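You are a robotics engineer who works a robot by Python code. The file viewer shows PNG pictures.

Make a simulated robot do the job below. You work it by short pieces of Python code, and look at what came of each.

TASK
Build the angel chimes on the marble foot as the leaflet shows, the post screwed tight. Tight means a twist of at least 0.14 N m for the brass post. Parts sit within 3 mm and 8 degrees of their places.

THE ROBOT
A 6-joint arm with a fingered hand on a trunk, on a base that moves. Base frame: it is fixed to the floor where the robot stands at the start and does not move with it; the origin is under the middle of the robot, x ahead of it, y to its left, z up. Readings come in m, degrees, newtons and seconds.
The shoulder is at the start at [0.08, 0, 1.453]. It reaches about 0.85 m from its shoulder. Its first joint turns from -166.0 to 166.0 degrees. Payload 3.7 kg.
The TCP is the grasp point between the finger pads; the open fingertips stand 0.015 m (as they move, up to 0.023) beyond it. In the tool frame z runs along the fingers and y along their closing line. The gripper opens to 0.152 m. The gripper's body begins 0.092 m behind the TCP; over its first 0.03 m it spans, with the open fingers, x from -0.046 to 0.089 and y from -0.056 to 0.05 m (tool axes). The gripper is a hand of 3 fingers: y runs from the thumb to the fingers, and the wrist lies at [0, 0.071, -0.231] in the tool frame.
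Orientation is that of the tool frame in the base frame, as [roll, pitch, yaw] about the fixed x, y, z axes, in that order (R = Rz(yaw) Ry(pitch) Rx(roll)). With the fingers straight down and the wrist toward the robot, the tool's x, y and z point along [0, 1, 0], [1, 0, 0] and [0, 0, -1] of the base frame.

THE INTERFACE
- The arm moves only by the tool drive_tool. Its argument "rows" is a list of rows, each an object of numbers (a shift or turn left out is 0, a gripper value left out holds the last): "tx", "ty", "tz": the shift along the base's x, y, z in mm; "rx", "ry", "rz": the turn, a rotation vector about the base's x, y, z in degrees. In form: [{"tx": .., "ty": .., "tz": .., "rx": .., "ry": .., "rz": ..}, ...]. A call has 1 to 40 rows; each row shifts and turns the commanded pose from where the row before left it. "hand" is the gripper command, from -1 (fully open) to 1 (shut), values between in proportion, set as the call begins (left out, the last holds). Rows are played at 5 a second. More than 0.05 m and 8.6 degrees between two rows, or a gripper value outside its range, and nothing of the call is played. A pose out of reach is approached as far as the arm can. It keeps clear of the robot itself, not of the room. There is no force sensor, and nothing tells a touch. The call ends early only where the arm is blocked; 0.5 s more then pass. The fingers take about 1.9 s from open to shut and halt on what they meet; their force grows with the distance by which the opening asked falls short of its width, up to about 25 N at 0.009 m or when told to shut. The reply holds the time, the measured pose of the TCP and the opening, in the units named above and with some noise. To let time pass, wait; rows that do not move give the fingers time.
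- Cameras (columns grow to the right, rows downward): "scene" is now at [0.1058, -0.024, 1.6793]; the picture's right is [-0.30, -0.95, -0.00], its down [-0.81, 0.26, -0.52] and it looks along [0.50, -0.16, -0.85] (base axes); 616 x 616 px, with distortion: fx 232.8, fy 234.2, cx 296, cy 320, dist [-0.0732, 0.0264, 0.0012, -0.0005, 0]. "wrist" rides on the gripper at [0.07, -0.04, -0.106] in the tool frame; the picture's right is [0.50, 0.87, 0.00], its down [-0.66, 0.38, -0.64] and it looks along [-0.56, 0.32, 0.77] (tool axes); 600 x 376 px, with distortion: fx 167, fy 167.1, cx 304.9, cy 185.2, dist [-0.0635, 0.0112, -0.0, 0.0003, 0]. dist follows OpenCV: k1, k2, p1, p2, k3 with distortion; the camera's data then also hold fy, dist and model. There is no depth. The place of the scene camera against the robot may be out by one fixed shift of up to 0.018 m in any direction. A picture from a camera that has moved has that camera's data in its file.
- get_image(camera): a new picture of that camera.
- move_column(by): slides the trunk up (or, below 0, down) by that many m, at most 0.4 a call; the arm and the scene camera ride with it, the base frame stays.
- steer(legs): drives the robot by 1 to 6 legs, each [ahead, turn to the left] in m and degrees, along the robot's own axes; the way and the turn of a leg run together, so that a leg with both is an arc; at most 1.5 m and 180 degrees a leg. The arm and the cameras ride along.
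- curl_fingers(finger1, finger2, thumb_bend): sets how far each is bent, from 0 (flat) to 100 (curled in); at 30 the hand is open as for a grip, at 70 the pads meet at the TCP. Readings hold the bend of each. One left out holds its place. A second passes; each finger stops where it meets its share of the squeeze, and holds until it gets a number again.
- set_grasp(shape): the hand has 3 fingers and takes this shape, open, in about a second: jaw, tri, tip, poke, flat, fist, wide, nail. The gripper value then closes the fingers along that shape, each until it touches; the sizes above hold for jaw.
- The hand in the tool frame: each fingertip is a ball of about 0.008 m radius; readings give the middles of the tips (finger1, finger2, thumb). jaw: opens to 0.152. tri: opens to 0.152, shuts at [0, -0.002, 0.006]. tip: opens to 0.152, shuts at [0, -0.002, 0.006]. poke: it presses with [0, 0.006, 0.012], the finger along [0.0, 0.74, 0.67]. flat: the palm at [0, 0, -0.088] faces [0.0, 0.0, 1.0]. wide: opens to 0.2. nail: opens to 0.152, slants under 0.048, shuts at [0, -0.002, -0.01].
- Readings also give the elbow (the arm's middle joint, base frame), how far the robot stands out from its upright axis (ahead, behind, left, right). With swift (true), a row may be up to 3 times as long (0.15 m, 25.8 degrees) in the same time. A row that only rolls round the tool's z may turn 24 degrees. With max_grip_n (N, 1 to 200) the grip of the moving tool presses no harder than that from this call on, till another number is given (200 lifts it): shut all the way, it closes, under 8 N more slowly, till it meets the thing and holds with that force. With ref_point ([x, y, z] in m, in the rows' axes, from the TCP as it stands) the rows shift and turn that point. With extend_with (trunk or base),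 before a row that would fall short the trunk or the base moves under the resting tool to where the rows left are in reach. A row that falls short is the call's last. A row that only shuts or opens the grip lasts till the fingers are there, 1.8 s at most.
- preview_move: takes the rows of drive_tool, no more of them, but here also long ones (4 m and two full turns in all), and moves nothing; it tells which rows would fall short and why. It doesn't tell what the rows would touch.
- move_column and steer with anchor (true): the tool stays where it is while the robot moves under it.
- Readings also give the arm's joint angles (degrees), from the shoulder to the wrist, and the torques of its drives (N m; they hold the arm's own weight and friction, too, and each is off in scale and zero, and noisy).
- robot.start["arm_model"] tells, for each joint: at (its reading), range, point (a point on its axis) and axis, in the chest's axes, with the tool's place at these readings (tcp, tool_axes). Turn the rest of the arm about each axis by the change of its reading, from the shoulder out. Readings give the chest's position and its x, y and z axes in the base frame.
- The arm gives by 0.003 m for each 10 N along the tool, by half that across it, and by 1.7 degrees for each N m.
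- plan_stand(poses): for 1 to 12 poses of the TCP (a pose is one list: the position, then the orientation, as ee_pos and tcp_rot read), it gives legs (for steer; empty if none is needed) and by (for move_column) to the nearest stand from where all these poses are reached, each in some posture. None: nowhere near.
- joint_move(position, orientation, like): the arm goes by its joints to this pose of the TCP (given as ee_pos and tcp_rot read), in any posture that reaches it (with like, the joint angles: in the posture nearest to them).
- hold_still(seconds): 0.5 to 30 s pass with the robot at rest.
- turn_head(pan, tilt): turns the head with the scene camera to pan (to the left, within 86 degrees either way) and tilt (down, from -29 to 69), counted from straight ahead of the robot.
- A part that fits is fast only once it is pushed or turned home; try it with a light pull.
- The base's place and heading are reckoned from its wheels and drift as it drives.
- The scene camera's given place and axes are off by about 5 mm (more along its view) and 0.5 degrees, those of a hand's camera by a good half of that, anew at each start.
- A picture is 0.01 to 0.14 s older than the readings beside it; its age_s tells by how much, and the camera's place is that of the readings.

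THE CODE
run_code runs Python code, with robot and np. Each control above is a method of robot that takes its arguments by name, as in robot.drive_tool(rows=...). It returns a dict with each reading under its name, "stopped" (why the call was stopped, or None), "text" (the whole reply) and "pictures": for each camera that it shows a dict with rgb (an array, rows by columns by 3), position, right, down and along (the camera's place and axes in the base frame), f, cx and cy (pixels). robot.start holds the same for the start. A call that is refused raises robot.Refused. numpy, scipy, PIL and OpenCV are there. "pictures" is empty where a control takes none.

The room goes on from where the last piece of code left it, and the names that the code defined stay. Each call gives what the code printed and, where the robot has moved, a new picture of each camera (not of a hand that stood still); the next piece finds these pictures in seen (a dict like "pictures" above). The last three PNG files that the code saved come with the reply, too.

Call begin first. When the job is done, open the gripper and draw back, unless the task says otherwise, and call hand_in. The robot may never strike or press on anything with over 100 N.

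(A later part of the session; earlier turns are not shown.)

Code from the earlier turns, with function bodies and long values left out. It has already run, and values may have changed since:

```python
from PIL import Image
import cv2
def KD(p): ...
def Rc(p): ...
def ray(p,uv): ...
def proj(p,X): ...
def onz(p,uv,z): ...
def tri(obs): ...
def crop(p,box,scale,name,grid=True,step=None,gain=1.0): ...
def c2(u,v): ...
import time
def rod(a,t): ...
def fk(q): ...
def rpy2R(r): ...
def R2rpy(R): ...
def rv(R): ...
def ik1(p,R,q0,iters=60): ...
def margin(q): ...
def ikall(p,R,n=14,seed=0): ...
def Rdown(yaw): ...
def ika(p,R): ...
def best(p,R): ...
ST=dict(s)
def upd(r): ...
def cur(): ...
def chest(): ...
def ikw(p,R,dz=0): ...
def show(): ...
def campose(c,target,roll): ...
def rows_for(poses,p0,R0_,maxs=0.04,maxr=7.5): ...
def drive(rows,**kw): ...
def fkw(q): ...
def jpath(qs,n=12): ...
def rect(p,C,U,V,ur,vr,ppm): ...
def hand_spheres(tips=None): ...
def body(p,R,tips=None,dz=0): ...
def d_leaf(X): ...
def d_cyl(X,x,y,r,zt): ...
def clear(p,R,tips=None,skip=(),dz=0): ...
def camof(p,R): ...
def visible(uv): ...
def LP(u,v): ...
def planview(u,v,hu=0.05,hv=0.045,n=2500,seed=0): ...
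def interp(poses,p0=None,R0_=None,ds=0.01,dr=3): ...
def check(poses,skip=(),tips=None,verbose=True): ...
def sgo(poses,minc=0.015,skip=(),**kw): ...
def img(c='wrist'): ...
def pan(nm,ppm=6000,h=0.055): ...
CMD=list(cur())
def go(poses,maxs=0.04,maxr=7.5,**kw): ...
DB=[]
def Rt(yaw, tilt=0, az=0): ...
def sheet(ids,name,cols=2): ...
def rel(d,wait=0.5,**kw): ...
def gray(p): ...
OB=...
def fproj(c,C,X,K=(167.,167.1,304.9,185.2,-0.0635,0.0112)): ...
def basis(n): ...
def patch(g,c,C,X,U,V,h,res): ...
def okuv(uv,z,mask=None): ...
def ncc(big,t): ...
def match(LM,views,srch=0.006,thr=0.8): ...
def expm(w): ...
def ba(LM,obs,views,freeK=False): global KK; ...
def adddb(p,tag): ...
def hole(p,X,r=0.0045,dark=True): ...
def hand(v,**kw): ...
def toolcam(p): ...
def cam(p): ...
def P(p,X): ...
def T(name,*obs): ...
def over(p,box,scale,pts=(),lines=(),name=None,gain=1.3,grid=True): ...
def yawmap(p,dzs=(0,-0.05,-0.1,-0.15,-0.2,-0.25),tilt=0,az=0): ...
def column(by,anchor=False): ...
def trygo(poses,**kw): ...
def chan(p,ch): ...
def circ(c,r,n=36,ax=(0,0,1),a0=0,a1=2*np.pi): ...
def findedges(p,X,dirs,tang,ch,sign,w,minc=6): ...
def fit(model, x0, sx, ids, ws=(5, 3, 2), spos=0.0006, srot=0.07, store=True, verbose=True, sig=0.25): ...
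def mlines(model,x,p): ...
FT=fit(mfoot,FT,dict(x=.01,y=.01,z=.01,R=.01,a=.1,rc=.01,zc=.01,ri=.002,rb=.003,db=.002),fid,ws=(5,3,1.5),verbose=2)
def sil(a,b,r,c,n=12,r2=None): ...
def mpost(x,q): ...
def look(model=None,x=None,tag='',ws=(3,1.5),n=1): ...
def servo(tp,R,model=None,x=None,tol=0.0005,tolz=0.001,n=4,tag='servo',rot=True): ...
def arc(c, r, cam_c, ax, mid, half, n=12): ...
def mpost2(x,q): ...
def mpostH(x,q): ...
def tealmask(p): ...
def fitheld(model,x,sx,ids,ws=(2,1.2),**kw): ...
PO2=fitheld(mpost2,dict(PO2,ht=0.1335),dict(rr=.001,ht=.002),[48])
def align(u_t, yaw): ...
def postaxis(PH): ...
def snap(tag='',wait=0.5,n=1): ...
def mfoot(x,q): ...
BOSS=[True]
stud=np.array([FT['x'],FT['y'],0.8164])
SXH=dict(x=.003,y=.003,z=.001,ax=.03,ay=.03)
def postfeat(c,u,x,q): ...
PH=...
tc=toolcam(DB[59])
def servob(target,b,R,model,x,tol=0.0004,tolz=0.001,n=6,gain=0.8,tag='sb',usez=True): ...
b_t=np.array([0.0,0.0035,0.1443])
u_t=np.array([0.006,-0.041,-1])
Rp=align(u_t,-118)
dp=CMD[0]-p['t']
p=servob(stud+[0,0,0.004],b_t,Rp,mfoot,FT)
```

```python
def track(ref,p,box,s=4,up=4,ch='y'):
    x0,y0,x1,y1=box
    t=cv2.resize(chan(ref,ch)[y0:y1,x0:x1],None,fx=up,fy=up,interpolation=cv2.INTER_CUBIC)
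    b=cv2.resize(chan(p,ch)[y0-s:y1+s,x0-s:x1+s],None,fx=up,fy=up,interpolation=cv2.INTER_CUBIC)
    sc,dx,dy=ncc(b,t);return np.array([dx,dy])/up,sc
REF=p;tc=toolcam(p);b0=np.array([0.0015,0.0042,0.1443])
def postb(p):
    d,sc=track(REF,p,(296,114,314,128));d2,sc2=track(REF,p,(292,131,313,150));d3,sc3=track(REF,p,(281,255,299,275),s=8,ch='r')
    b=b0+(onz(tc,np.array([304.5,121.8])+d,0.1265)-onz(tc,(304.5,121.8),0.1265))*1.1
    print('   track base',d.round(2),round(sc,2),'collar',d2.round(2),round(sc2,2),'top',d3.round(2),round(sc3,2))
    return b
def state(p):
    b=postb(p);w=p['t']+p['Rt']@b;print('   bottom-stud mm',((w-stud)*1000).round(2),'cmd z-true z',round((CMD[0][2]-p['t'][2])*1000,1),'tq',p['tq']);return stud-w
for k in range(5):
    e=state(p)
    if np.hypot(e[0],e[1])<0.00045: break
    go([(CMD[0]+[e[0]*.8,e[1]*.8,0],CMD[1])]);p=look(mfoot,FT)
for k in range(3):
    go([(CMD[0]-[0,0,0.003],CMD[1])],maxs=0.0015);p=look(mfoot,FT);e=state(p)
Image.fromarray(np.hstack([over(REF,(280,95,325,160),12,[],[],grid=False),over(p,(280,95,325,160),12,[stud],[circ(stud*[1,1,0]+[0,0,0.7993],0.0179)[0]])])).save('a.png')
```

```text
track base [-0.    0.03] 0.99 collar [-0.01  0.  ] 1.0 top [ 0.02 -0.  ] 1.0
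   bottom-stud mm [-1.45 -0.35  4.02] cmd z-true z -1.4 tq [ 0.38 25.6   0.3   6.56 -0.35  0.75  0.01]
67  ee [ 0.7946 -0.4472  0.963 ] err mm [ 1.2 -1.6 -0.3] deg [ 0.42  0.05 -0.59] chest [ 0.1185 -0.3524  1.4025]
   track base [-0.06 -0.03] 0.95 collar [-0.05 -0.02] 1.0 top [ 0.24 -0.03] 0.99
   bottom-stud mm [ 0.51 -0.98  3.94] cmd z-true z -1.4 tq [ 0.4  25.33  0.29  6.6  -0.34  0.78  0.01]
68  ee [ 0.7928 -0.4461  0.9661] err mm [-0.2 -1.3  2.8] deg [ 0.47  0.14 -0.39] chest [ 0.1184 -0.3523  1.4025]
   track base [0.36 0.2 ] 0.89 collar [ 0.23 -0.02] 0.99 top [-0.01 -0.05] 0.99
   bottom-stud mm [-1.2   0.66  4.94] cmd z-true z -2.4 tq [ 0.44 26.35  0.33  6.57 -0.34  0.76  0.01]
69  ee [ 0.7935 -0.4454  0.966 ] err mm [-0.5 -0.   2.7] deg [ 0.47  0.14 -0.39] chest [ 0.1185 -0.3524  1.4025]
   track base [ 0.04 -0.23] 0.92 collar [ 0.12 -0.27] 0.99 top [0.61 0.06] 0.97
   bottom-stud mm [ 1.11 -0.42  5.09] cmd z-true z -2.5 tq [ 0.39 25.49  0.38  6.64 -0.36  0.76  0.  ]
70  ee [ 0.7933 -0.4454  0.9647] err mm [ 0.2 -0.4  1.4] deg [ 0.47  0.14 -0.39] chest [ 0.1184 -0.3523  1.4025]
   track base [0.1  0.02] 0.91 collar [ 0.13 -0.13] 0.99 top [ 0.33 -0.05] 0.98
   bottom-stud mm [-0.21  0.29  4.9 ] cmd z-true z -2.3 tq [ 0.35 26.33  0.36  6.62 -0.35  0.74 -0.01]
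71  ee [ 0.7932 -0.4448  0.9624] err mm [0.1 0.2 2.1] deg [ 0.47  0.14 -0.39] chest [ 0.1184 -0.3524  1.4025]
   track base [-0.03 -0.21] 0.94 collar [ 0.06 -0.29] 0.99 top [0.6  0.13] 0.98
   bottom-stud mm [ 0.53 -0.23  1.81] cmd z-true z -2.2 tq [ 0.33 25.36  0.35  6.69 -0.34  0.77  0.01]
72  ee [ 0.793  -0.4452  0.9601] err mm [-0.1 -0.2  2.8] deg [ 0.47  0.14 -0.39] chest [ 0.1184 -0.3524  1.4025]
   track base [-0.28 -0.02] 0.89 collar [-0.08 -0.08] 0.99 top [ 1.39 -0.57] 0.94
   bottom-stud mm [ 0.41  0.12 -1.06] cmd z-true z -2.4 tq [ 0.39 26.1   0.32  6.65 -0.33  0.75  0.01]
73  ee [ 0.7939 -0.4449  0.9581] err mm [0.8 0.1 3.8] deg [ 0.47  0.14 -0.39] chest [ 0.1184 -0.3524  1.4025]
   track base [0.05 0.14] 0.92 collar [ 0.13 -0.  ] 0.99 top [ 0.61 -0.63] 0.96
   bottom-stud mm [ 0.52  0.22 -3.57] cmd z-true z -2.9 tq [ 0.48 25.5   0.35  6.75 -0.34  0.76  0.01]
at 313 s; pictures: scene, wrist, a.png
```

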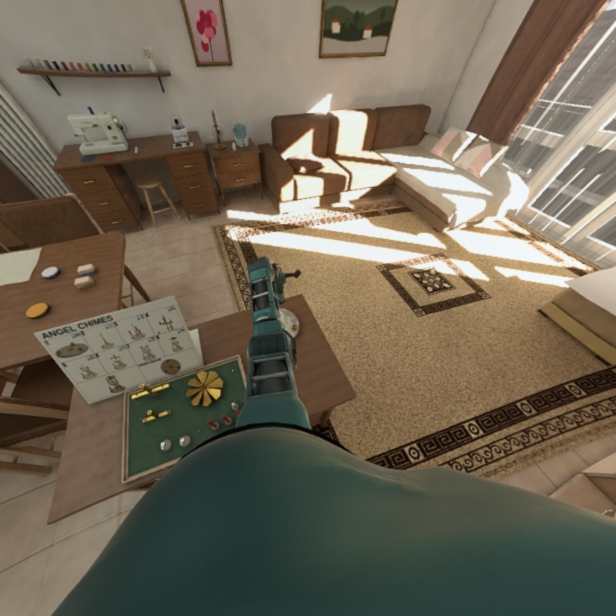

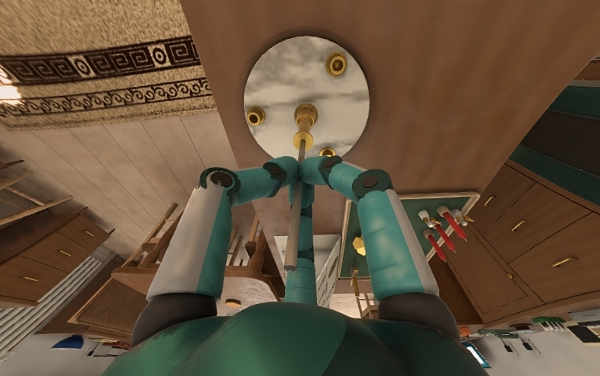

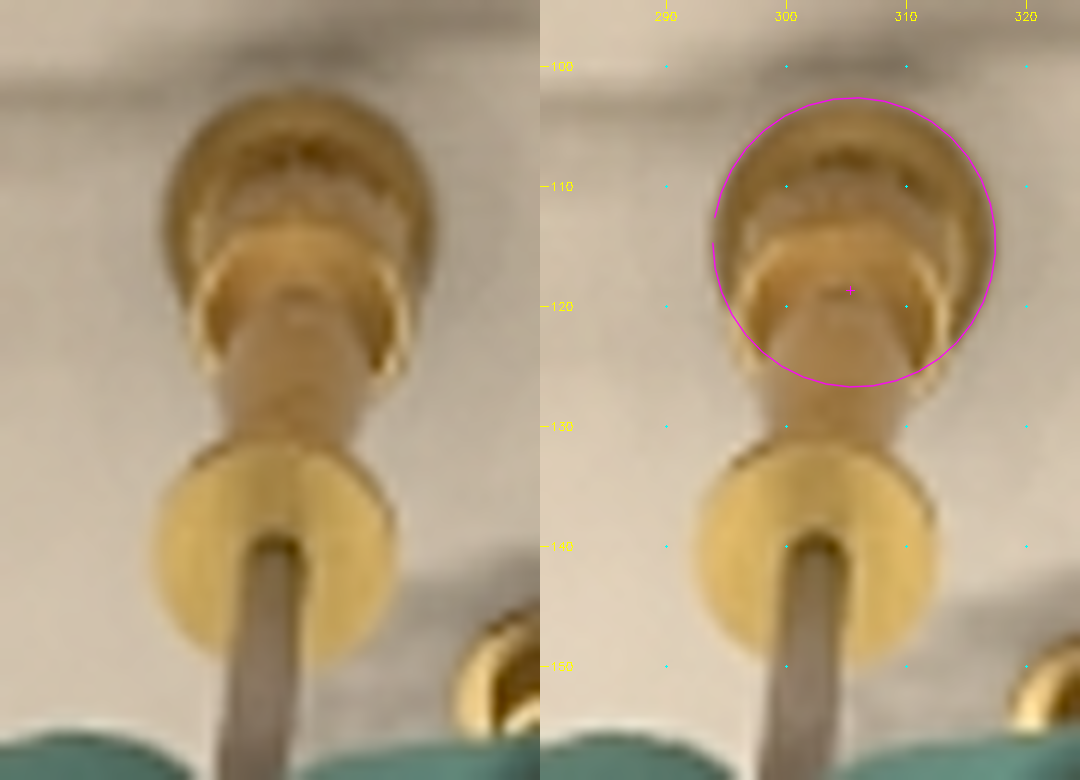

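```python
for k in range(5):
    go([(CMD[0]-[0,0,0.0015],CMD[1])],maxs=0.0015);p=look(mfoot,FT);e=state(p)
    if p['tq'][1]<23.8: break
print(ST['fingertips'])
```

```text
74  ee [ 0.7931 -0.4454  0.9557] err mm [ 0.  -0.4  2.9] deg [ 0.47  0.14 -0.39] chest [ 0.1184 -0.3524  1.4025]
   track base [0.03 0.12] 0.94 collar [ 0.08 -0.03] 0.99 top [ 0.22 -0.33] 0.95
   bottom-stud mm [ 0.22  0.21 -5.62] cmd z-true z -2.3 tq [ 0.42 25.83  0.3   6.57 -0.35  0.76 -0.01]
75  ee [ 0.7923 -0.4463  0.9529] err mm [-0.8 -1.3  1.6] deg [ 0.38  0.19 -0.39] chest [ 0.1183 -0.3537  1.403 ]
   track base [-0.51  0.86] 0.85 collar [-0.03  0.24] 0.99 top [ 2.82 -1.17] 0.9
   bottom-stud mm [-0.13  0.6  -7.47] cmd z-true z -2.0 tq [-0.57 26.59  0.37  6.92  0.18  1.2   0.18]
76  ee [ 0.7923 -0.4464  0.9526] err mm [-0.8 -1.4  2.8] deg [ 0.37 -0.03 -0.49] chest [ 0.1166 -0.3529  1.4029]
   track base [-0.22  0.84] 0.89 collar [0.09 0.34] 0.98 top [ 2.28 -0.43] 0.91
   bottom-stud mm [-0.26  0.4  -7.77] cmd z-true z -3.2 tq [-0.47 24.86  0.37  6.36  0.17  1.27  0.18]
77  ee [ 0.7923 -0.4465  0.9526] err mm [-0.8 -1.5  4.3] deg [ 0.37 -0.03 -0.49] chest [ 0.1166 -0.3527  1.4029]
   track base [-0.19  0.87] 0.9 collar [0.11 0.46] 0.98 top [ 2.27 -0.35] 0.92
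   bottom-stud mm [-0.24  0.37 -7.84] cmd z-true z -4.6 tq [-0.03 25.04  0.39  6.22 -0.05  1.2   0.12]
78  ee [ 0.7927 -0.4461  0.9525] err mm [-0.4 -1.1  5.7] deg [ 0.5  -0.22 -0.39] chest [ 0.1162 -0.3534  1.4034]
   track base [0.05 1.05] 0.94 collar [0.32 0.69] 0.98 top [1.93 0.74] 0.93
   bottom-stud mm [-0.19  0.5  -8.2 ] cmd z-true z -5.8 tq [ 0.08 23.43  0.3   5.39 -0.04  1.1   0.11]
[[0.0072, 0.0033, 0.0031], [-0.0056, 0.0042, 0.0035], [-0.0005, -0.0083, 0.0032]]
at 319 s; pictures: scene, wrist
```

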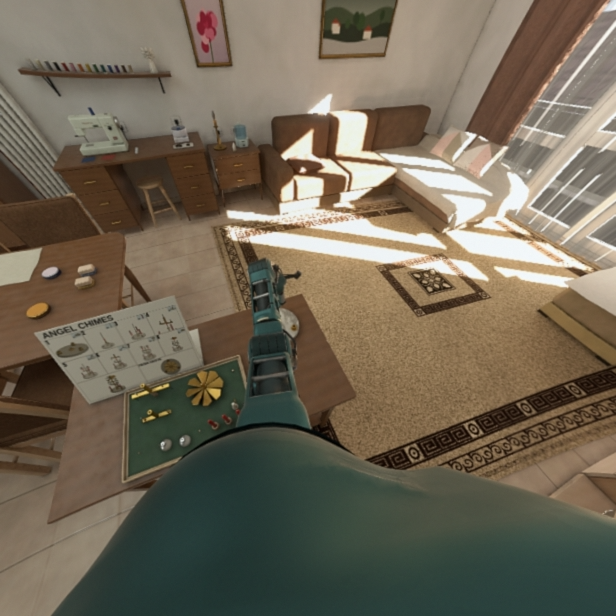

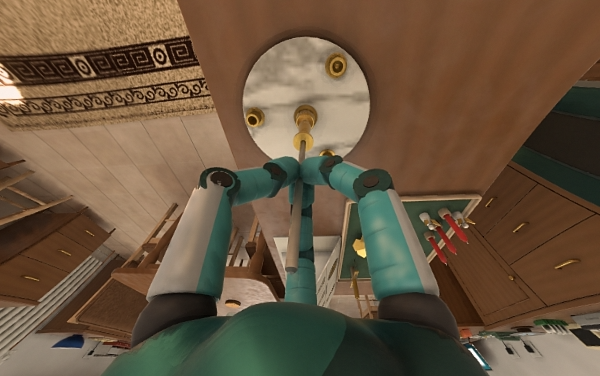

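```python
def turn_about(c,deg,step=3,dz=0,**kw):
    n=max(1,int(np.ceil(abs(deg)/step)));poses=[];c=np.array([c[0],c[1],0.])
    for k in range(1,n+1):
        M=rod(np.array([0,0,1.]),np.radians(deg*k/n));poses.append((c+M@(CMD[0]-c)+[0,0,dz*k/n],M@CMD[1]))
    ms=[ikw(*a) for a in poses];assert min(m for q,m in ms)>1 and min(q[3] for q,m in ms)>8,('range',[round(m) for q,m in ms])
    return go(poses,**kw)
yawmap(CMD[0],(0,-0.05,-0.1,-0.15))
ax_cmd=stud+(CMD[0]-p['t'])*[1,1,0]
go([(CMD[0]+[0,0,0.001],CMD[1])])
for k in range(2):
    turn_about(ax_cmd,-15);p=look(mfoot,FT);e=state(p)
print(ST['fingertips'],ST['joint angles'])
```

```text
dz 0 [[-150, -110], [-90, -50]]
  dz -0.05 [[-165, -110], [-85, -35]]
  dz -0.1 [[-175, -110], [-85, -25]]
  dz -0.15 [[-180, -110], [-85, -20]]
79  ee [ 0.7937 -0.446   0.9515] err mm [ 0.5 -1.2  3.7] deg [ 0.   -0.35 -0.39] chest [ 0.1182 -0.3541  1.4026]
   track base [0.45 1.38] 0.77 collar [0.52 0.73] 0.94 top [4.59 0.07] 0.88
   bottom-stud mm [-0.09  0.7  -8.16] cmd z-true z -4.8 tq [ 0.16 24.16  0.37  5.45 -0.28  0.76  0.12]
80  ee [ 0.7936 -0.4458  0.9515] err mm [ 0.1 -1.2  3.7] deg [-0.05 -0.2  -0.29] chest [ 0.1189 -0.3526  1.4026]
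   track base [-0.27  1.83] 0.66 collar [-0.31  0.73] 0.85 top [4.76 0.12] 0.84
   bottom-stud mm [ 0.24  1.13 -8.16] cmd z-true z -4.8 tq [ 0.38 22.32  0.32  4.11 -0.35 -0.03 -0.02]
[[0.0072, 0.0033, 0.0031], [-0.0056, 0.0042, 0.0035], [0.0004, -0.0105, 0.0032]] [7.8, 53.4, 0.0, 33.5, -36.6, -65.2, -115.2]
at 323 s; pictures: scene, wrist
```

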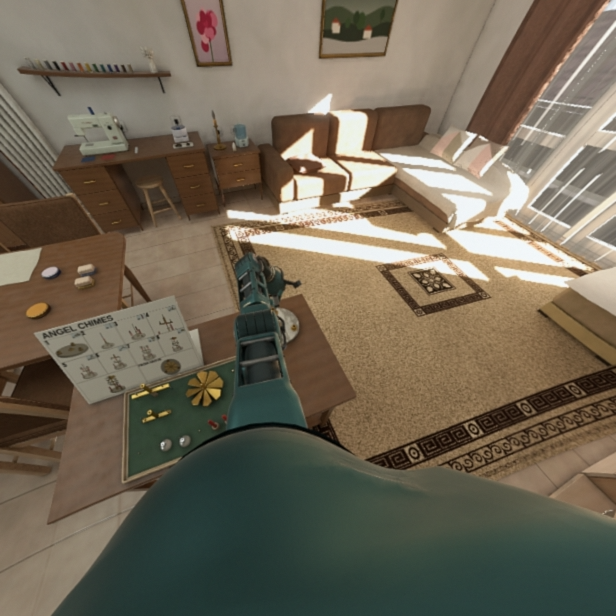

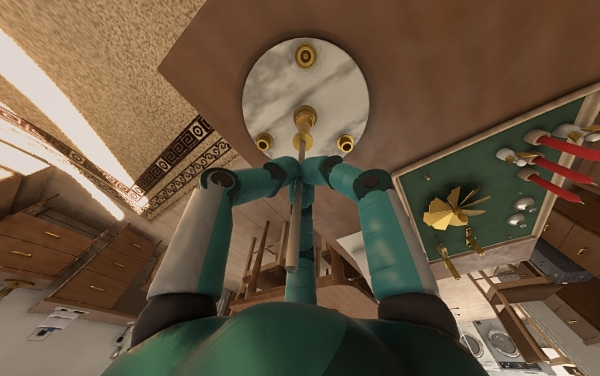

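```python
go([(CMD[0]+[0,0,0.0025],CMD[1])]);p=look(mfoot,FT);e=state(p)
go([(CMD[0]+[0,0,0.0025],CMD[1])]);p=look(mfoot,FT);e=state(p)
go([(CMD[0]-[0,0,0.0025],CMD[1])]);p=look(mfoot,FT);e=state(p)
```

```text
81  ee [ 0.7933 -0.4458  0.9516] err mm [-0.2 -1.2  1.3] deg [-0.02 -0.06 -0.19] chest [ 0.1194 -0.3526  1.4026]
   track base [-0.84  1.96] 0.67 collar [-0.57  0.81] 0.85 top [4.68 0.07] 0.84
   bottom-stud mm [ 0.62  0.93 -7.97] cmd z-true z -2.5 tq [ 0.45 22.92  0.31  4.51 -0.48 -0.31 -0.11]
82  ee [ 0.7924 -0.4466  0.9543] err mm [-1.1 -2.   1.5] deg [ 0.09  0.13 -0.09] chest [ 0.1196 -0.3531  1.4027]
   track base [-1.    2.14] 0.59 collar [-0.68  0.72] 0.86 top [ 4.98 -0.84] 0.83
   bottom-stud mm [ 0.53  1.06 -7.21] cmd z-true z -0.7 tq [ 0.72 28.33  0.35  6.52 -1.01 -0.03 -0.11]
83  ee [ 0.7927 -0.4468  0.9538] err mm [-0.8 -2.2  3.5] deg [ 0.06 -0.01 -0.09] chest [ 0.118  -0.3531  1.4033]
   track base [-0.49  1.83] 0.68 collar [-0.33  0.93] 0.85 top [5.06 0.2 ] 0.83
   bottom-stud mm [ 0.17  0.73 -7.71] cmd z-true z -2.7 tq [ 0.76 25.33  0.45  5.44 -0.8   0.27  0.  ]
at 327 s; pictures: scene, wrist
```

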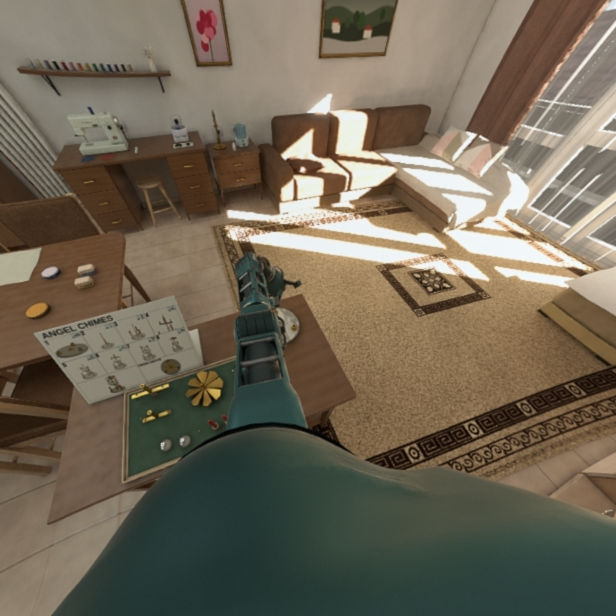

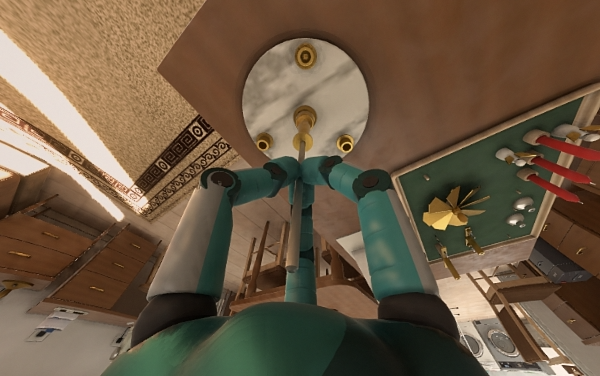

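```python
r=hand(0.6);p=look(mfoot,FT)
def mpostF(x,q):
    c=np.array([x['x'],x['y'],x['zc']]);u=np.array([x['ax'],x['ay'],1.])
    F=[arc(c,x['rc'],q['c'],u,120,30,10)+('b',1),arc(c,x['rc'],q['c'],u,-120,30,10)+('b',1),arc(c,0.0108,q['c'],u,0,25,8)+('r',-1)]
    for f in sil(c+u*0.095,c+u*0.128,0.0031,q['c'],14): F.append(f+('r',-1))
    F.append(arc(c+u*0.1336,0.0029,q['c'],u,0,50,7)+('y',1))
    return F
def fitfixed(model,x,sx,ids,ws=(2,1.2),**kw):
    # parts fitted with the camera poses held as they are
    sv=[(DB[i]['ee'],DB[i]['R'],DB[i].pop('dv',None)) for i in ids]
    for i in ids: DB[i]['ee']=DB[i]['t'];DB[i]['R']=DB[i]['Rt']
    try: return fitheld(model,x,sx,ids,ws=ws,spos=1e-5,srot=1e-3,**kw)
    finally:
        for i,(a,b,c) in zip(ids,sv):
            DB[i]['ee']=a;DB[i]['R']=b
            if c is not None: DB[i]['dv']=c
PF=dict(x=stud[0],y=stud[1],zc=0.8896,ax=0,ay=0,rc=0.011)
PF=fitfixed(mpostF,PF,dict(x=.0003,y=.0003,zc=.003,ax=.01,ay=.01),[p['id']],ws=(3,2,1.2))
over(p,(265,95,340,290),5.5,[],mlines(mpostF,PF,p),'a.png')
dp=CMD[0]-p['t']
go([(np.r_[stud[:2],0.955]+dp,Rt(-140))],maxs=0.005,maxr=3)
go([(CMD[0]+[0,0,0.1],CMD[1])],maxs=0.015)
OB['post']=(stud[0],stud[1],0.004,1.025);OB['collar']=(stud[0],stud[1],0.013,0.89)
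column(-0.1,anchor=True)
```

```text
84  ee [ 0.7935 -0.4472  0.9519] err mm [ 0.  -2.6  1.6] deg [ 0.06 -0.01 -0.09] chest [ 0.1178 -0.3531  1.4033]
edges 59 med px 0.103 x=0.7935(0.11) y=-0.4476(0.15) zc=0.8887(0.30) ax=0.0027(2.12) ay=0.0054(3.09)
t 334.6 pos [0.7954, -0.4468, 1.0545] rot [-179.9, 0.2, -140.2] w 0.0299 bend [62.0, 62.0, 62.0] q [9.6, 60.5, 0.0, 63.0, -26.3, -93.0, -142.7] chest [0.1172, -0.3549, 1.3046]
at 335 s; pictures: scene, wrist, a.png
```

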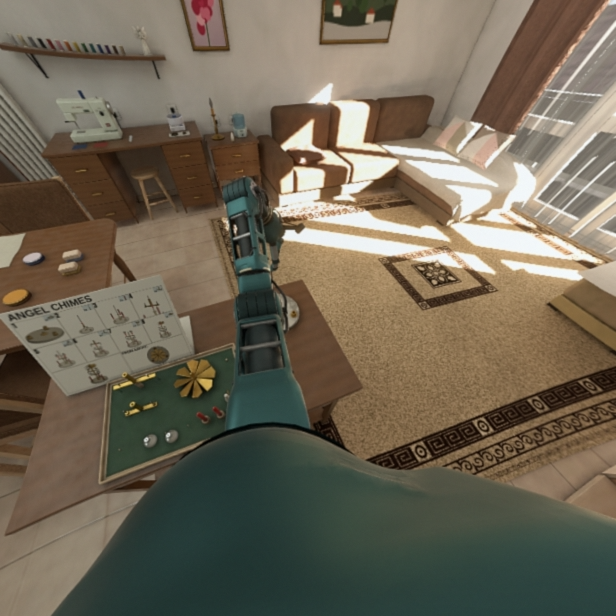

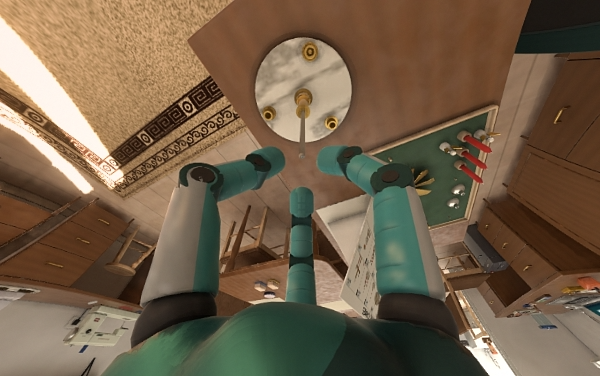

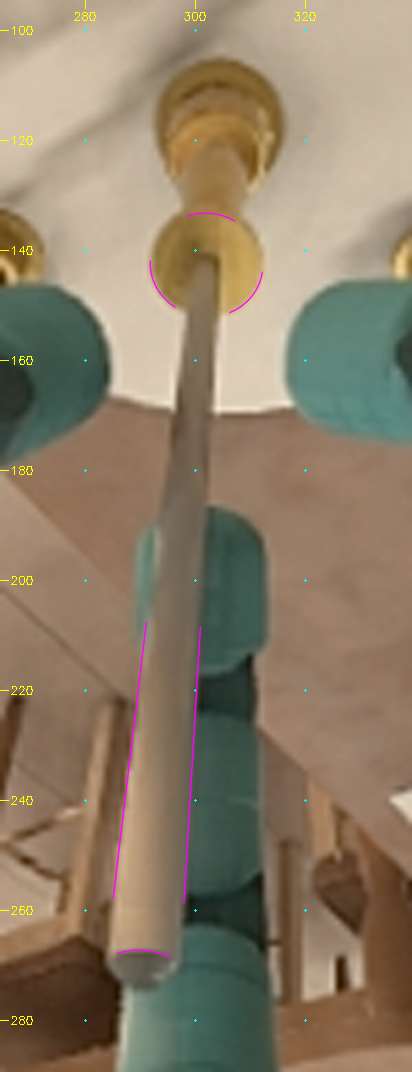

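```python
def mboss(x,q): return [arc([FT['x'],FT['y'],x['z']],x['r'],q['c'],(0,0,1),0,80,20)+('r',-1)]
BO=fitfixed(mboss,dict(z=0.805,r=0.014),dict(z=.003,r=.003),list(range(22,32)),ws=(2,1.2))
GC=np.array([0,-0.002,0.004])
def tcp_for(X,R,b=GC): return np.array(X)-R@b
Y0=-112
R=Rt(Y0);go([(tcp_for([stud[0],stud[1],1.05],R),R)])
p=servob([stud[0],stud[1],1.05],GC,R,mfoot,FT,tol=0.001,tolz=0.002)
go([(CMD[0]-[0,0,0.092],CMD[1])],maxs=0.015)
p=servob([stud[0],stud[1],0.958],GC,R,mfoot,FT,tol=0.0006,tolz=0.002)
ax_cmd=CMD[0]+CMD[1]@GC
def postz(p,verbose=False):
    x=fitfixed(mpostF,PF,dict(x=.0003,y=.0003,zc=.003,ax=.01,ay=.01),[p['id']],ws=(3,2,1.2),verbose=verbose);return x
print(postz(p,True))
def stroke(deg=64,grip=15,press=0.0005):
    hand(1,max_grip_n=grip);t0=ST['joint torques']
    turn_about(ax_cmd,-deg,step=4,dz=-press);r=upd(robot.hold_still(seconds=0.5));t1=ST['joint torques'];w=ST['gripper_width']
    hand(0.65);r=upd(robot.hold_still(seconds=0.5));t2=ST['joint torques']
    turn_about(ax_cmd,deg,step=7,dz=press)
    p=look(mfoot,FT);x=postz(p)
    print('   zc %.4f'%x['zc'],'ax %.3f %.3f'%(x['ax'],x['ay']),'grip off',((p['t']+p['Rt']@GC-stud)*1000)[:2].round(1),'w',w,'dtq',(np.array(t1)-t2).round(2))
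    return p
for k in range(3): p=stroke()
```

```text
edges 197 med px 0.218 z=0.8043(0.14) r=0.0136(0.05)
85 sb ee [ 0.7915 -0.4477  1.0545] err mm [-0.1 -0.8  0.5] deg [ 0.15 -0.17 -0.1 ] chest [ 0.1172 -0.355   1.3046]
   off mm [ 0.88  0.04 -0.72] deg [-0.24  0.13  0.14]
86 sb ee [ 0.7911 -0.4462  0.963 ] err mm [-0.5  0.7  1. ] deg [ 0.19 -0.08 -0.3 ] chest [ 0.1173 -0.3549  1.3046]
   off mm [ 1.2   0.04 -1.05] deg [-0.2   0.05  0.32]
87 sb ee [ 0.7918 -0.447   0.9637] err mm [-0.8 -0.2  2.5] deg [ 0.19 -0.08 -0.3 ] chest [ 0.1171 -0.3549  1.3046]
   off mm [ 0.44  0.27 -0.88] deg [-0.23  0.03  0.29]
edges 56 med px 0.168 x=0.7936(0.09) y=-0.4473(0.21) zc=0.8876(0.44) ax=-0.0017(0.99) ay=0.0188(4.42)
{'x': np.float64(0.7935660025229493), 'y': np.float64(-0.4473157491096986), 'zc': np.float64(0.887611223388844), 'ax': np.float64(-0.0016863117702957814), 'ay': np.float64(0.018783545629071717), 'rc': 0.011}
88  ee [ 0.7925 -0.4469  0.9609] err mm [-0.1 -0.1 -0.3] deg [-0.19  0.07  0.  ] chest [ 0.1172 -0.3549  1.3046]
   zc 0.8872 ax -0.004 0.020 grip off [0.1 0.3] w 0.0017 dtq [ 0.15  0.93 -0.02  0.67 -0.15  0.14  0.03]
89  ee [ 0.7919 -0.4469  0.962 ] err mm [-0.7 -0.1  0.8] deg [-0.19  0.07  0.  ] chest [ 0.1172 -0.355   1.3046]
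   zc 0.8874 ax -0.004 0.017 grip off [-0.2  0. ] w 0.0024 dtq [ 0.56  0.32 -0.04  0.48 -0.39 -0.08 -0.02]
90  ee [ 0.7905 -0.4468  0.9621] err mm [-2.1  0.   0.9] deg [ 0.17  0.15 -0.1 ] chest [ 0.1184 -0.3549  1.3064]
   zc 0.8871 ax -0.000 0.016 grip off [-0.4  0.2] w 0.0028 dtq [ 0.31 -0.55 -0.03 -0.39 -0.23 -0.65 -0.17]
at 371 s; pictures: scene, wrist
```

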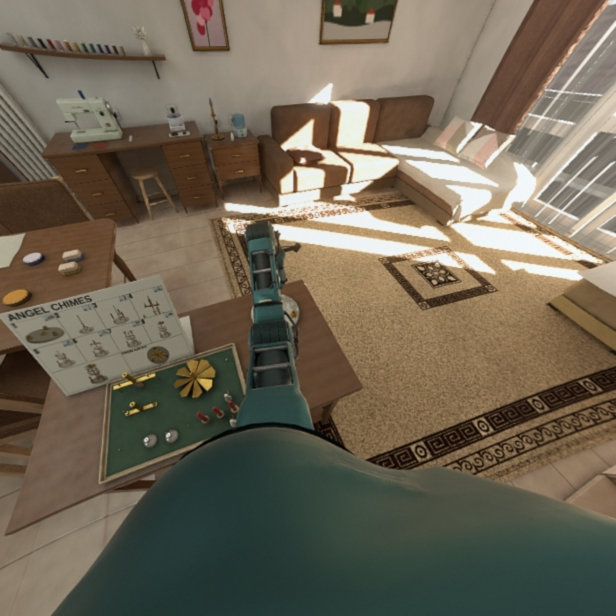

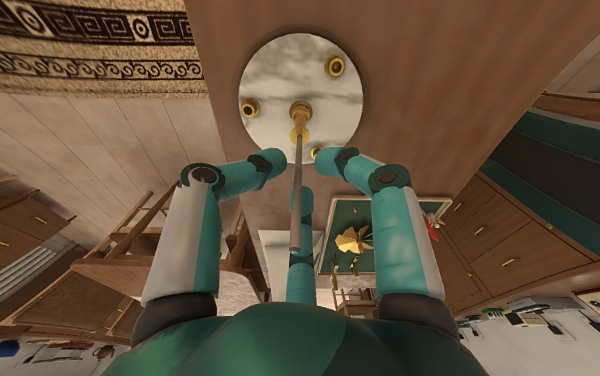

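```python
def mtop(x,q):
    c=np.array([FT['x'],FT['y'],x['zc']]);u=np.array([0,0,1.])
    return [arc(c+u*0.1336,0.0029,q['c'],u,0,50,9)+('y',1)]
def topz(p,z0=0.887):
    return fitfixed(mtop,dict(zc=z0),dict(zc=.01),[p['id']],ws=(4,2,1.2),verbose=False)['zc']
print([round(topz(DB[i]),4) for i in (84,86,87,88,89,90)])
def stroke(deg=64,grip=15,press=0.0005):
    hand(1,max_grip_n=grip);t0=ST['joint torques']
    turn_about(ax_cmd,-deg,step=4,dz=-press);r=upd(robot.hold_still(seconds=0.5));t1=ST['joint torques'];w=ST['gripper_width']
    hand(0.65);r=upd(robot.hold_still(seconds=0.5));t2=ST['joint torques']
    turn_about(ax_cmd,deg,step=7,dz=press)
    p=look(mfoot,FT,n=2)
    print('   zc %.4f'%topz(p),'grip off',((p['t']+p['Rt']@GC-stud)*1000)[:2].round(1),'dv',(p['dv'][:3]*1000).round(1),np.degrees(p['dv'][5]).round(2),'w',w,'dtq',(np.array(t1)-t2).round(2))
    return p
for k in range(5): p=stroke()
Image.fromarray(np.hstack([over(DB[i],(280,95,325,160),10,[],[],grid=False) for i in (87,90,p['id'])])).save('a.png')
```

```text
[np.float64(0.8891), np.float64(0.889), np.float64(0.8892), np.float64(0.8889), np.float64(0.8889), np.float64(0.8885)]
91  ee [ 0.7925 -0.4482  0.9619] err mm [-0.1 -1.4  0.7] deg [ 0.24 -0.21 -0.3 ] chest [ 0.1182 -0.3549  1.3061]
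   zc 0.8884 grip off [-0.2 -0.4] dv [-0.6  0.   0.1] -0.01 w 0.0027 dtq [ 0.59 -0.7  -0.05 -0.17 -0.35 -0.5  -0.18]
92  ee [ 0.792  -0.4462  0.9631] err mm [-0.6  0.6  1.9] deg [-0.11  0.26 -0.4 ] chest [ 0.1183 -0.3549  1.3061]
   zc 0.8886 grip off [-0.9  0.4] dv [-0.7 -0.2 -0.6] 0.0 w 0.0044 dtq [ 0.83  1.26  0.01  0.46 -0.54  0.13  0.02]
93  ee [ 0.7925 -0.4462  0.9617] err mm [-0.1  0.6  0.5] deg [-0.06  0.13 -0.1 ] chest [ 0.1189 -0.3545  1.3053]
   zc 0.8885 grip off [-0.8  0.4] dv [-0.7 -0.  -0.1] -0.01 w 0.0029 dtq [ 1.2   1.97  0.    0.38 -0.83  0.23  0.06]
94  ee [ 0.7922 -0.4481  0.9616] err mm [-0.4 -1.3  0.4] deg [-0.13 -0.06 -0.2 ] chest [ 0.1189 -0.3552  1.3066]
   zc 0.8880 grip off [ 0.5 -0.3] dv [0.3 0.8 0.3] -0.05 w 0.0027 dtq [ 1.14 -0.93 -0.16 -0.53 -0.58 -0.97 -0.29]
95  ee [ 0.7915 -0.4473  0.9622] err mm [-1.1 -0.5  1. ] deg [-0.19  0.08 -0.1 ] chest [ 0.1178 -0.3547  1.3061]
   zc 0.8882 grip off [-1.3 -0. ] dv [-0.3  0.3 -0.4] 0.03 w 0.0025 dtq [ 0.33 -1.02 -0.1  -0.06 -0.19 -0.58 -0.18]
at 423 s; pictures: scene, wrist, a.png
```

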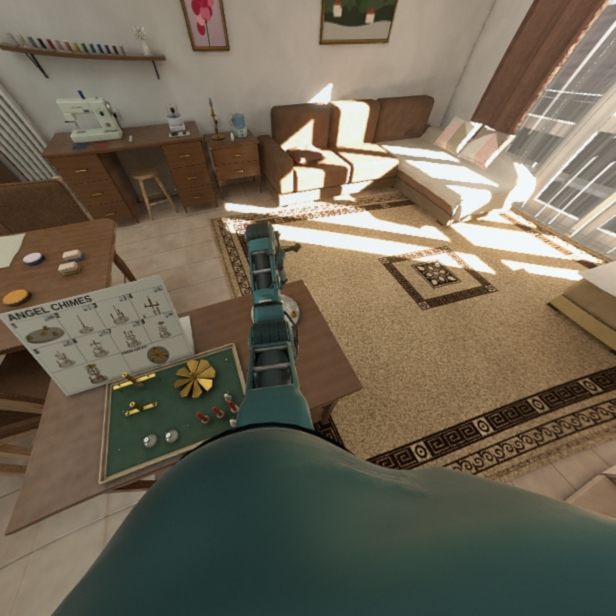

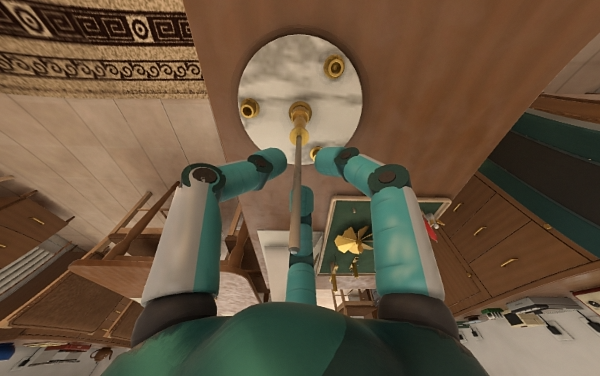

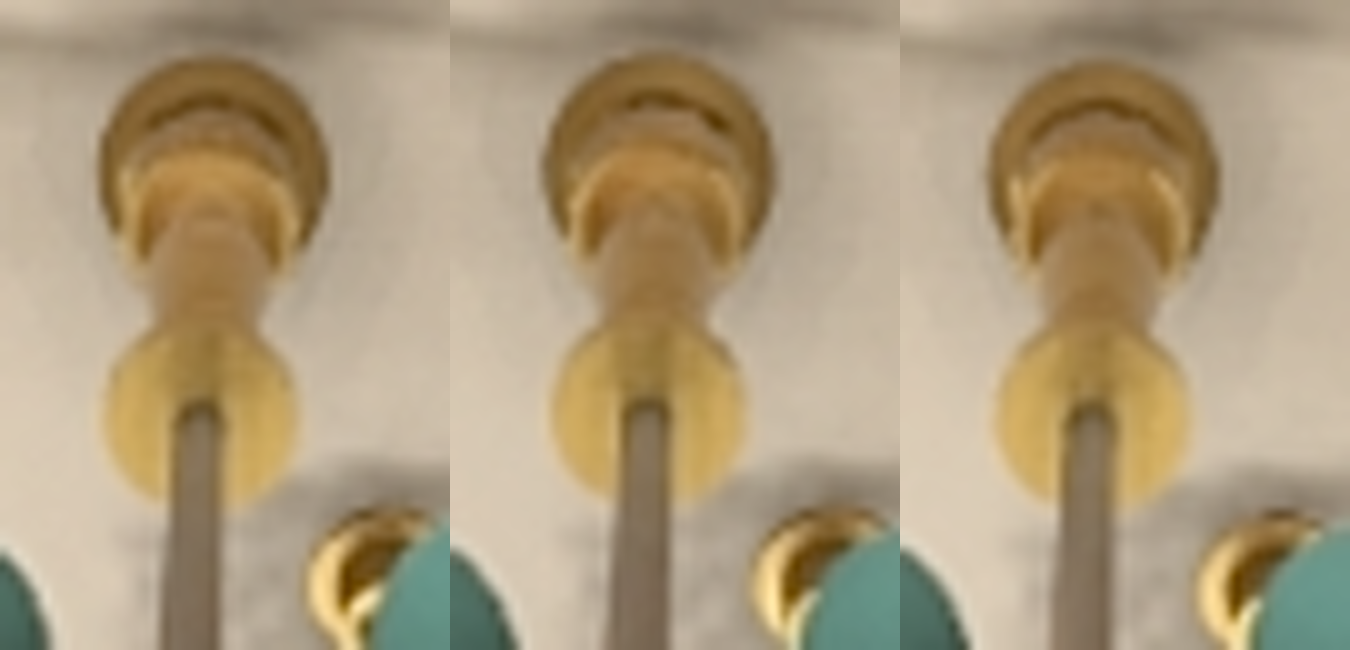

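```python
t0=time.time()
ZS=[]
for k in range(10):
    p=stroke(grip=20);ZS.append(p['id'])
    e=(stud-(p['t']+p['Rt']@GC))*[1,1,0]
    if np.linalg.norm(e)>0.001: go([(CMD[0]+e*0.5,CMD[1])]);ax_cmd=CMD[0]+CMD[1]@GC
print(time.time()-t0)
Image.fromarray(np.vstack([np.hstack([over(DB[i],(283,96,320,135),8,[],[],grid=False) for i in ZS[j:j+5]]) for j in (0,5)])).save('a.png')
```

```text
96  ee [ 0.7909 -0.4471  0.9628] err mm [-1.7 -0.3  1.6] deg [ 0.06 -0.13  0.1 ] chest [ 0.1183 -0.355   1.3074]
   zc 0.8881 grip off [-0.6 -0.2] dv [ 0.  -0.3 -0.4] -0.01 w 0.0019 dtq [ 1.35  2.95  0.07  0.86 -0.95  0.26  0.06]
97  ee [ 0.7915 -0.4475  0.9608] err mm [-1.1 -0.7 -0.4] deg [ 0.06 -0.13 -0.2 ] chest [ 0.1189 -0.3552  1.3057]
   zc 0.8876 grip off [-0.3 -0. ] dv [0.  0.8 0.3] 0.03 w 0.0031 dtq [ 2.35  2.58  0.1   0.52 -1.39  0.19  0.  ]
98  ee [ 0.7914 -0.4476  0.9622] err mm [-1.2 -0.8  1. ] deg [-0.11  0.26 -0.  ] chest [ 0.1191 -0.3549  1.305 ]
   zc 0.8875 grip off [0.1 0.2] dv [0.1 0.3 0.2] 0.05 w 0.0032 dtq [ 0.71  2.69  0.08  0.89 -0.66 -0.29 -0.1 ]
99  ee [ 0.7924 -0.4467  0.961 ] err mm [-0.2  0.1 -0.2] deg [-0.22 -0.02 -0.1 ] chest [ 0.1176 -0.3544  1.3063]
   zc 0.8874 grip off [-0.5  0.2] dv [-1.  -0.1  0.2] 0.02 w 0.0008 dtq [ 1.26 -0.84 -0.02 -0.71 -0.7  -1.16 -0.35]
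100  ee [ 0.7915 -0.4479  0.9605] err mm [-1.1 -1.1 -0.7] deg [-0.08 -0.19 -0.1 ] chest [ 0.1178 -0.355   1.3065]
   zc 0.8871 grip off [-0.2 -1. ] dv [0.1 0.8 1.1] 0.02 w 0.0039 dtq [ 2.02  4.88 -0.1   1.84 -1.52  0.48  0.12]
101  ee [ 0.7925 -0.4474  0.9632] err mm [-0.2 -1.1  2. ] deg [-0.13 -0.06  0.1 ] chest [ 0.1179 -0.355   1.3065]
   zc 0.8870 grip off [-0.4 -0.1] dv [-0.6 -0.1  0.5] 0.02 w 0.0024 dtq [ 0.73  2.6   0.12  0.94 -0.56  0.32  0.08]
102  ee [ 0.789  -0.4478  0.9617] err mm [-3.7 -1.5  0.5] deg [0.04 0.09 0.  ] chest [ 0.1181 -0.3544  1.3058]
   zc 0.8867 grip off [-2.3 -0.9] dv [-0.  -0.7 -0.5] 0.03 w 0.0043 dtq [ 2.18  0.4  -0.04 -0.03 -1.39 -0.44 -0.17]
103  ee [ 0.7909 -0.4456  0.9629] err mm [-3.   0.3  1.7] deg [ 0.24 -0.2   0.1 ] chest [ 0.1181 -0.3552  1.3057]
   zc 0.8866 grip off [-0.6  0.6] dv [-0.4 -0.9 -0.2] -0.01 w 0.0026 dtq [ 2.04  4.95 -0.11  1.18 -1.58 -0.19 -0.13]
104  ee [ 0.7904 -0.447   0.9627] err mm [-3.5 -1.1  1.5] deg [-0.22 -0.02  0.1 ] chest [ 0.1185 -0.3553  1.3051]
   zc 0.8866 grip off [-1.2  1. ] dv [0.2 0.6 0. ] -0.02 w 0.0058 dtq [ 1.67  2.97  0.13  0.95 -1.1   0.25  0.06]
105  ee [ 0.7924 -0.4468  0.9613] err mm [-2.1 -0.4  0.1] deg [-0.06  0.13 -0.1 ] chest [ 0.1186 -0.3551  1.3051]
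   zc 0.8864 grip off [ 1.  -0.4] dv [ 0.5 -0.1 -0.3] -0.02 w 0.0032 dtq [ 0.33  4.24 -0.01  1.47 -0.43  0.7   0.19]
167.28995609283447
at 537 s; pictures: scene, wrist, a.png
```

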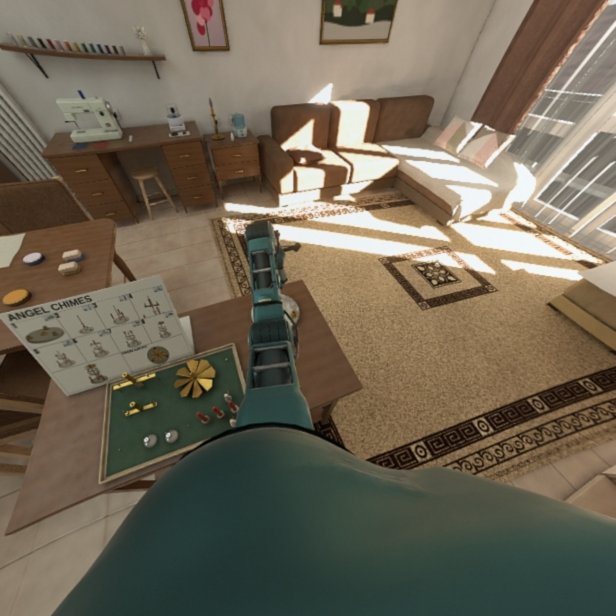

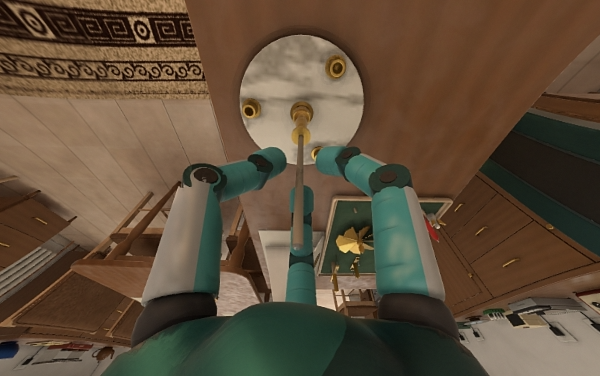

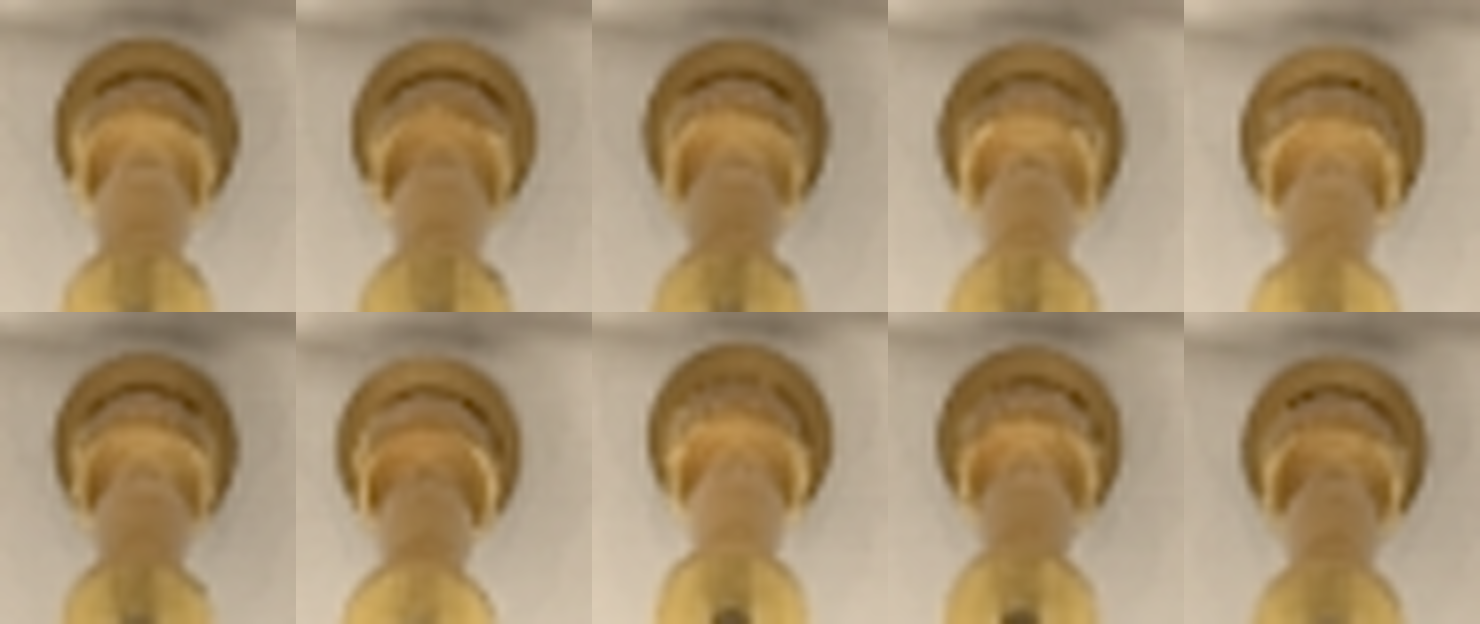

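```python
go([(CMD[0]-[0.0006,0,0],CMD[1])]);ax_cmd=CMD[0]+CMD[1]@GC
ZS=[]
for k in range(10):
    p=stroke(grip=20,press=0.001);ZS.append(p['id'])
    if abs(np.degrees(p['dv'][5]))>0.15: break
Image.fromarray(np.vstack([np.hstack([over(DB[i],(283,96,320,135),8,[],[],grid=False) for i in (ZS*10)[j:j+5]]) for j in (0,5)])).save('a.png')
```

```text
106  ee [ 0.7906 -0.4478  0.9603] err mm [-2.8 -1.6 -0.9] deg [-0.26 -0.11 -0.1 ] chest [ 0.119  -0.355   1.3054]
   zc 0.8860 grip off [-1.2  0.4] dv [-0.3  0.8  0.3] 0.04 w 0.003 dtq [ 1.67  2.33  0.06  0.56 -1.15  0.08  0.  ]
107  ee [ 0.7917 -0.4463  0.9601] err mm [-1.7 -0.1 -1.1] deg [0.13 0.06 0.  ] chest [ 0.1178 -0.3544  1.3057]
   zc 0.8861 grip off [0.3 0.4] dv [ 0.3 -0.1  0.3] -0.02 w 0.0041 dtq [ 0.81  0.62  0.02 -0.06 -0.45 -0.53 -0.17]
108  ee [ 0.7911 -0.4481  0.9593] err mm [-2.3 -1.9 -1.9] deg [-0.  -0.  -0.2] chest [ 0.1185 -0.355   1.3058]
   zc 0.8858 grip off [-0.8 -0.6] dv [-0.6  0.2  0.5] -0.0 w 0.0024 dtq [ 0.8  -1.23  0.11 -0.94 -0.51 -1.21 -0.36]
109  ee [ 0.7912 -0.4489  0.959 ] err mm [-2.2 -2.7 -2.2] deg [-0.22 -0.02  0.  ] chest [ 0.119  -0.3541  1.3068]
   zc 0.8896 grip off [-1.3 -1.1] dv [-0.1  0.7 -0.2] 0.01 w 0.0046 dtq [ 2.22  1.17  0.02  0.03 -1.31  0.11 -0.02]
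110  ee [ 0.7923 -0.4474  0.959 ] err mm [-1.1 -1.2 -2.2] deg [ 0.13  0.06 -0.2 ] chest [ 0.1189 -0.3541  1.3068]
   zc 0.8893 grip off [-0.6 -0.2] dv [-0.3  0.2 -0.3] 0.03 w 0.0059 dtq [ 1.3   1.14 -0.03  0.19 -0.74  0.32  0.07]
111  ee [ 0.7912 -0.448   0.9594] err mm [-2.2 -1.8 -1.8] deg [-0.04 -0.09 -0.1 ] chest [ 0.1179 -0.3549  1.3057]
   zc 0.8893 grip off [-0.7 -1. ] dv [-0.6 -0.1 -0.3] -0.01 w 0.0035 dtq [ 2.59 -0.92 -0.05 -0.75 -1.3  -0.04 -0.05]
112  ee [ 0.7913 -0.4487  0.9574] err mm [-2.1 -2.5 -3.8] deg [ 0.04  0.09 -0.1 ] chest [ 0.1179 -0.3541  1.3064]
   zc 0.8887 grip off [-0.9 -0.9] dv [-0.2  1.   0.2] 0.02 w 0.0058 dtq [ 1.85 -0.27  0.   -0.18 -1.13  0.17  0.02]
113  ee [ 0.7899 -0.4483  0.9555] err mm [-3.5 -2.1 -5.7] deg [ 0.08  0.19 -0.1 ] chest [ 0.1187 -0.3538  1.306 ]
   zc 0.8887 grip off [-2.  -0.9] dv [0.1 0.7 0.9] 0.04 w 0.0032 dtq [ 1.5   3.07  0.16  0.74 -1.1   0.26  0.11]
114  ee [ 0.7889 -0.45    0.956 ] err mm [-4.5 -3.8 -5.2] deg [ 0.04  0.09 -0.1 ] chest [ 0.1182 -0.3537  1.3056]
   zc 0.8887 grip off [-2.3 -1.5] dv [0.2 0.7 0.3] 0.08 w 0.0046 dtq [ 1.28  4.28  0.11  2.1  -0.95  2.02  0.57]
115  ee [ 0.791  -0.4473  0.9566] err mm [-2.4 -1.1 -4.6] deg [ 0.13  0.06 -0.1 ] chest [ 0.1182 -0.3545  1.3065]
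   zc 0.8886 grip off [-1.9 -1.4] dv [-0.7 -0.7  0. ] 0.13 w 0.0037 dtq [ 0.65  4.37  0.02  2.08 -0.6   2.24  0.63]
at 652 s; pictures: scene, wrist, a.png
```

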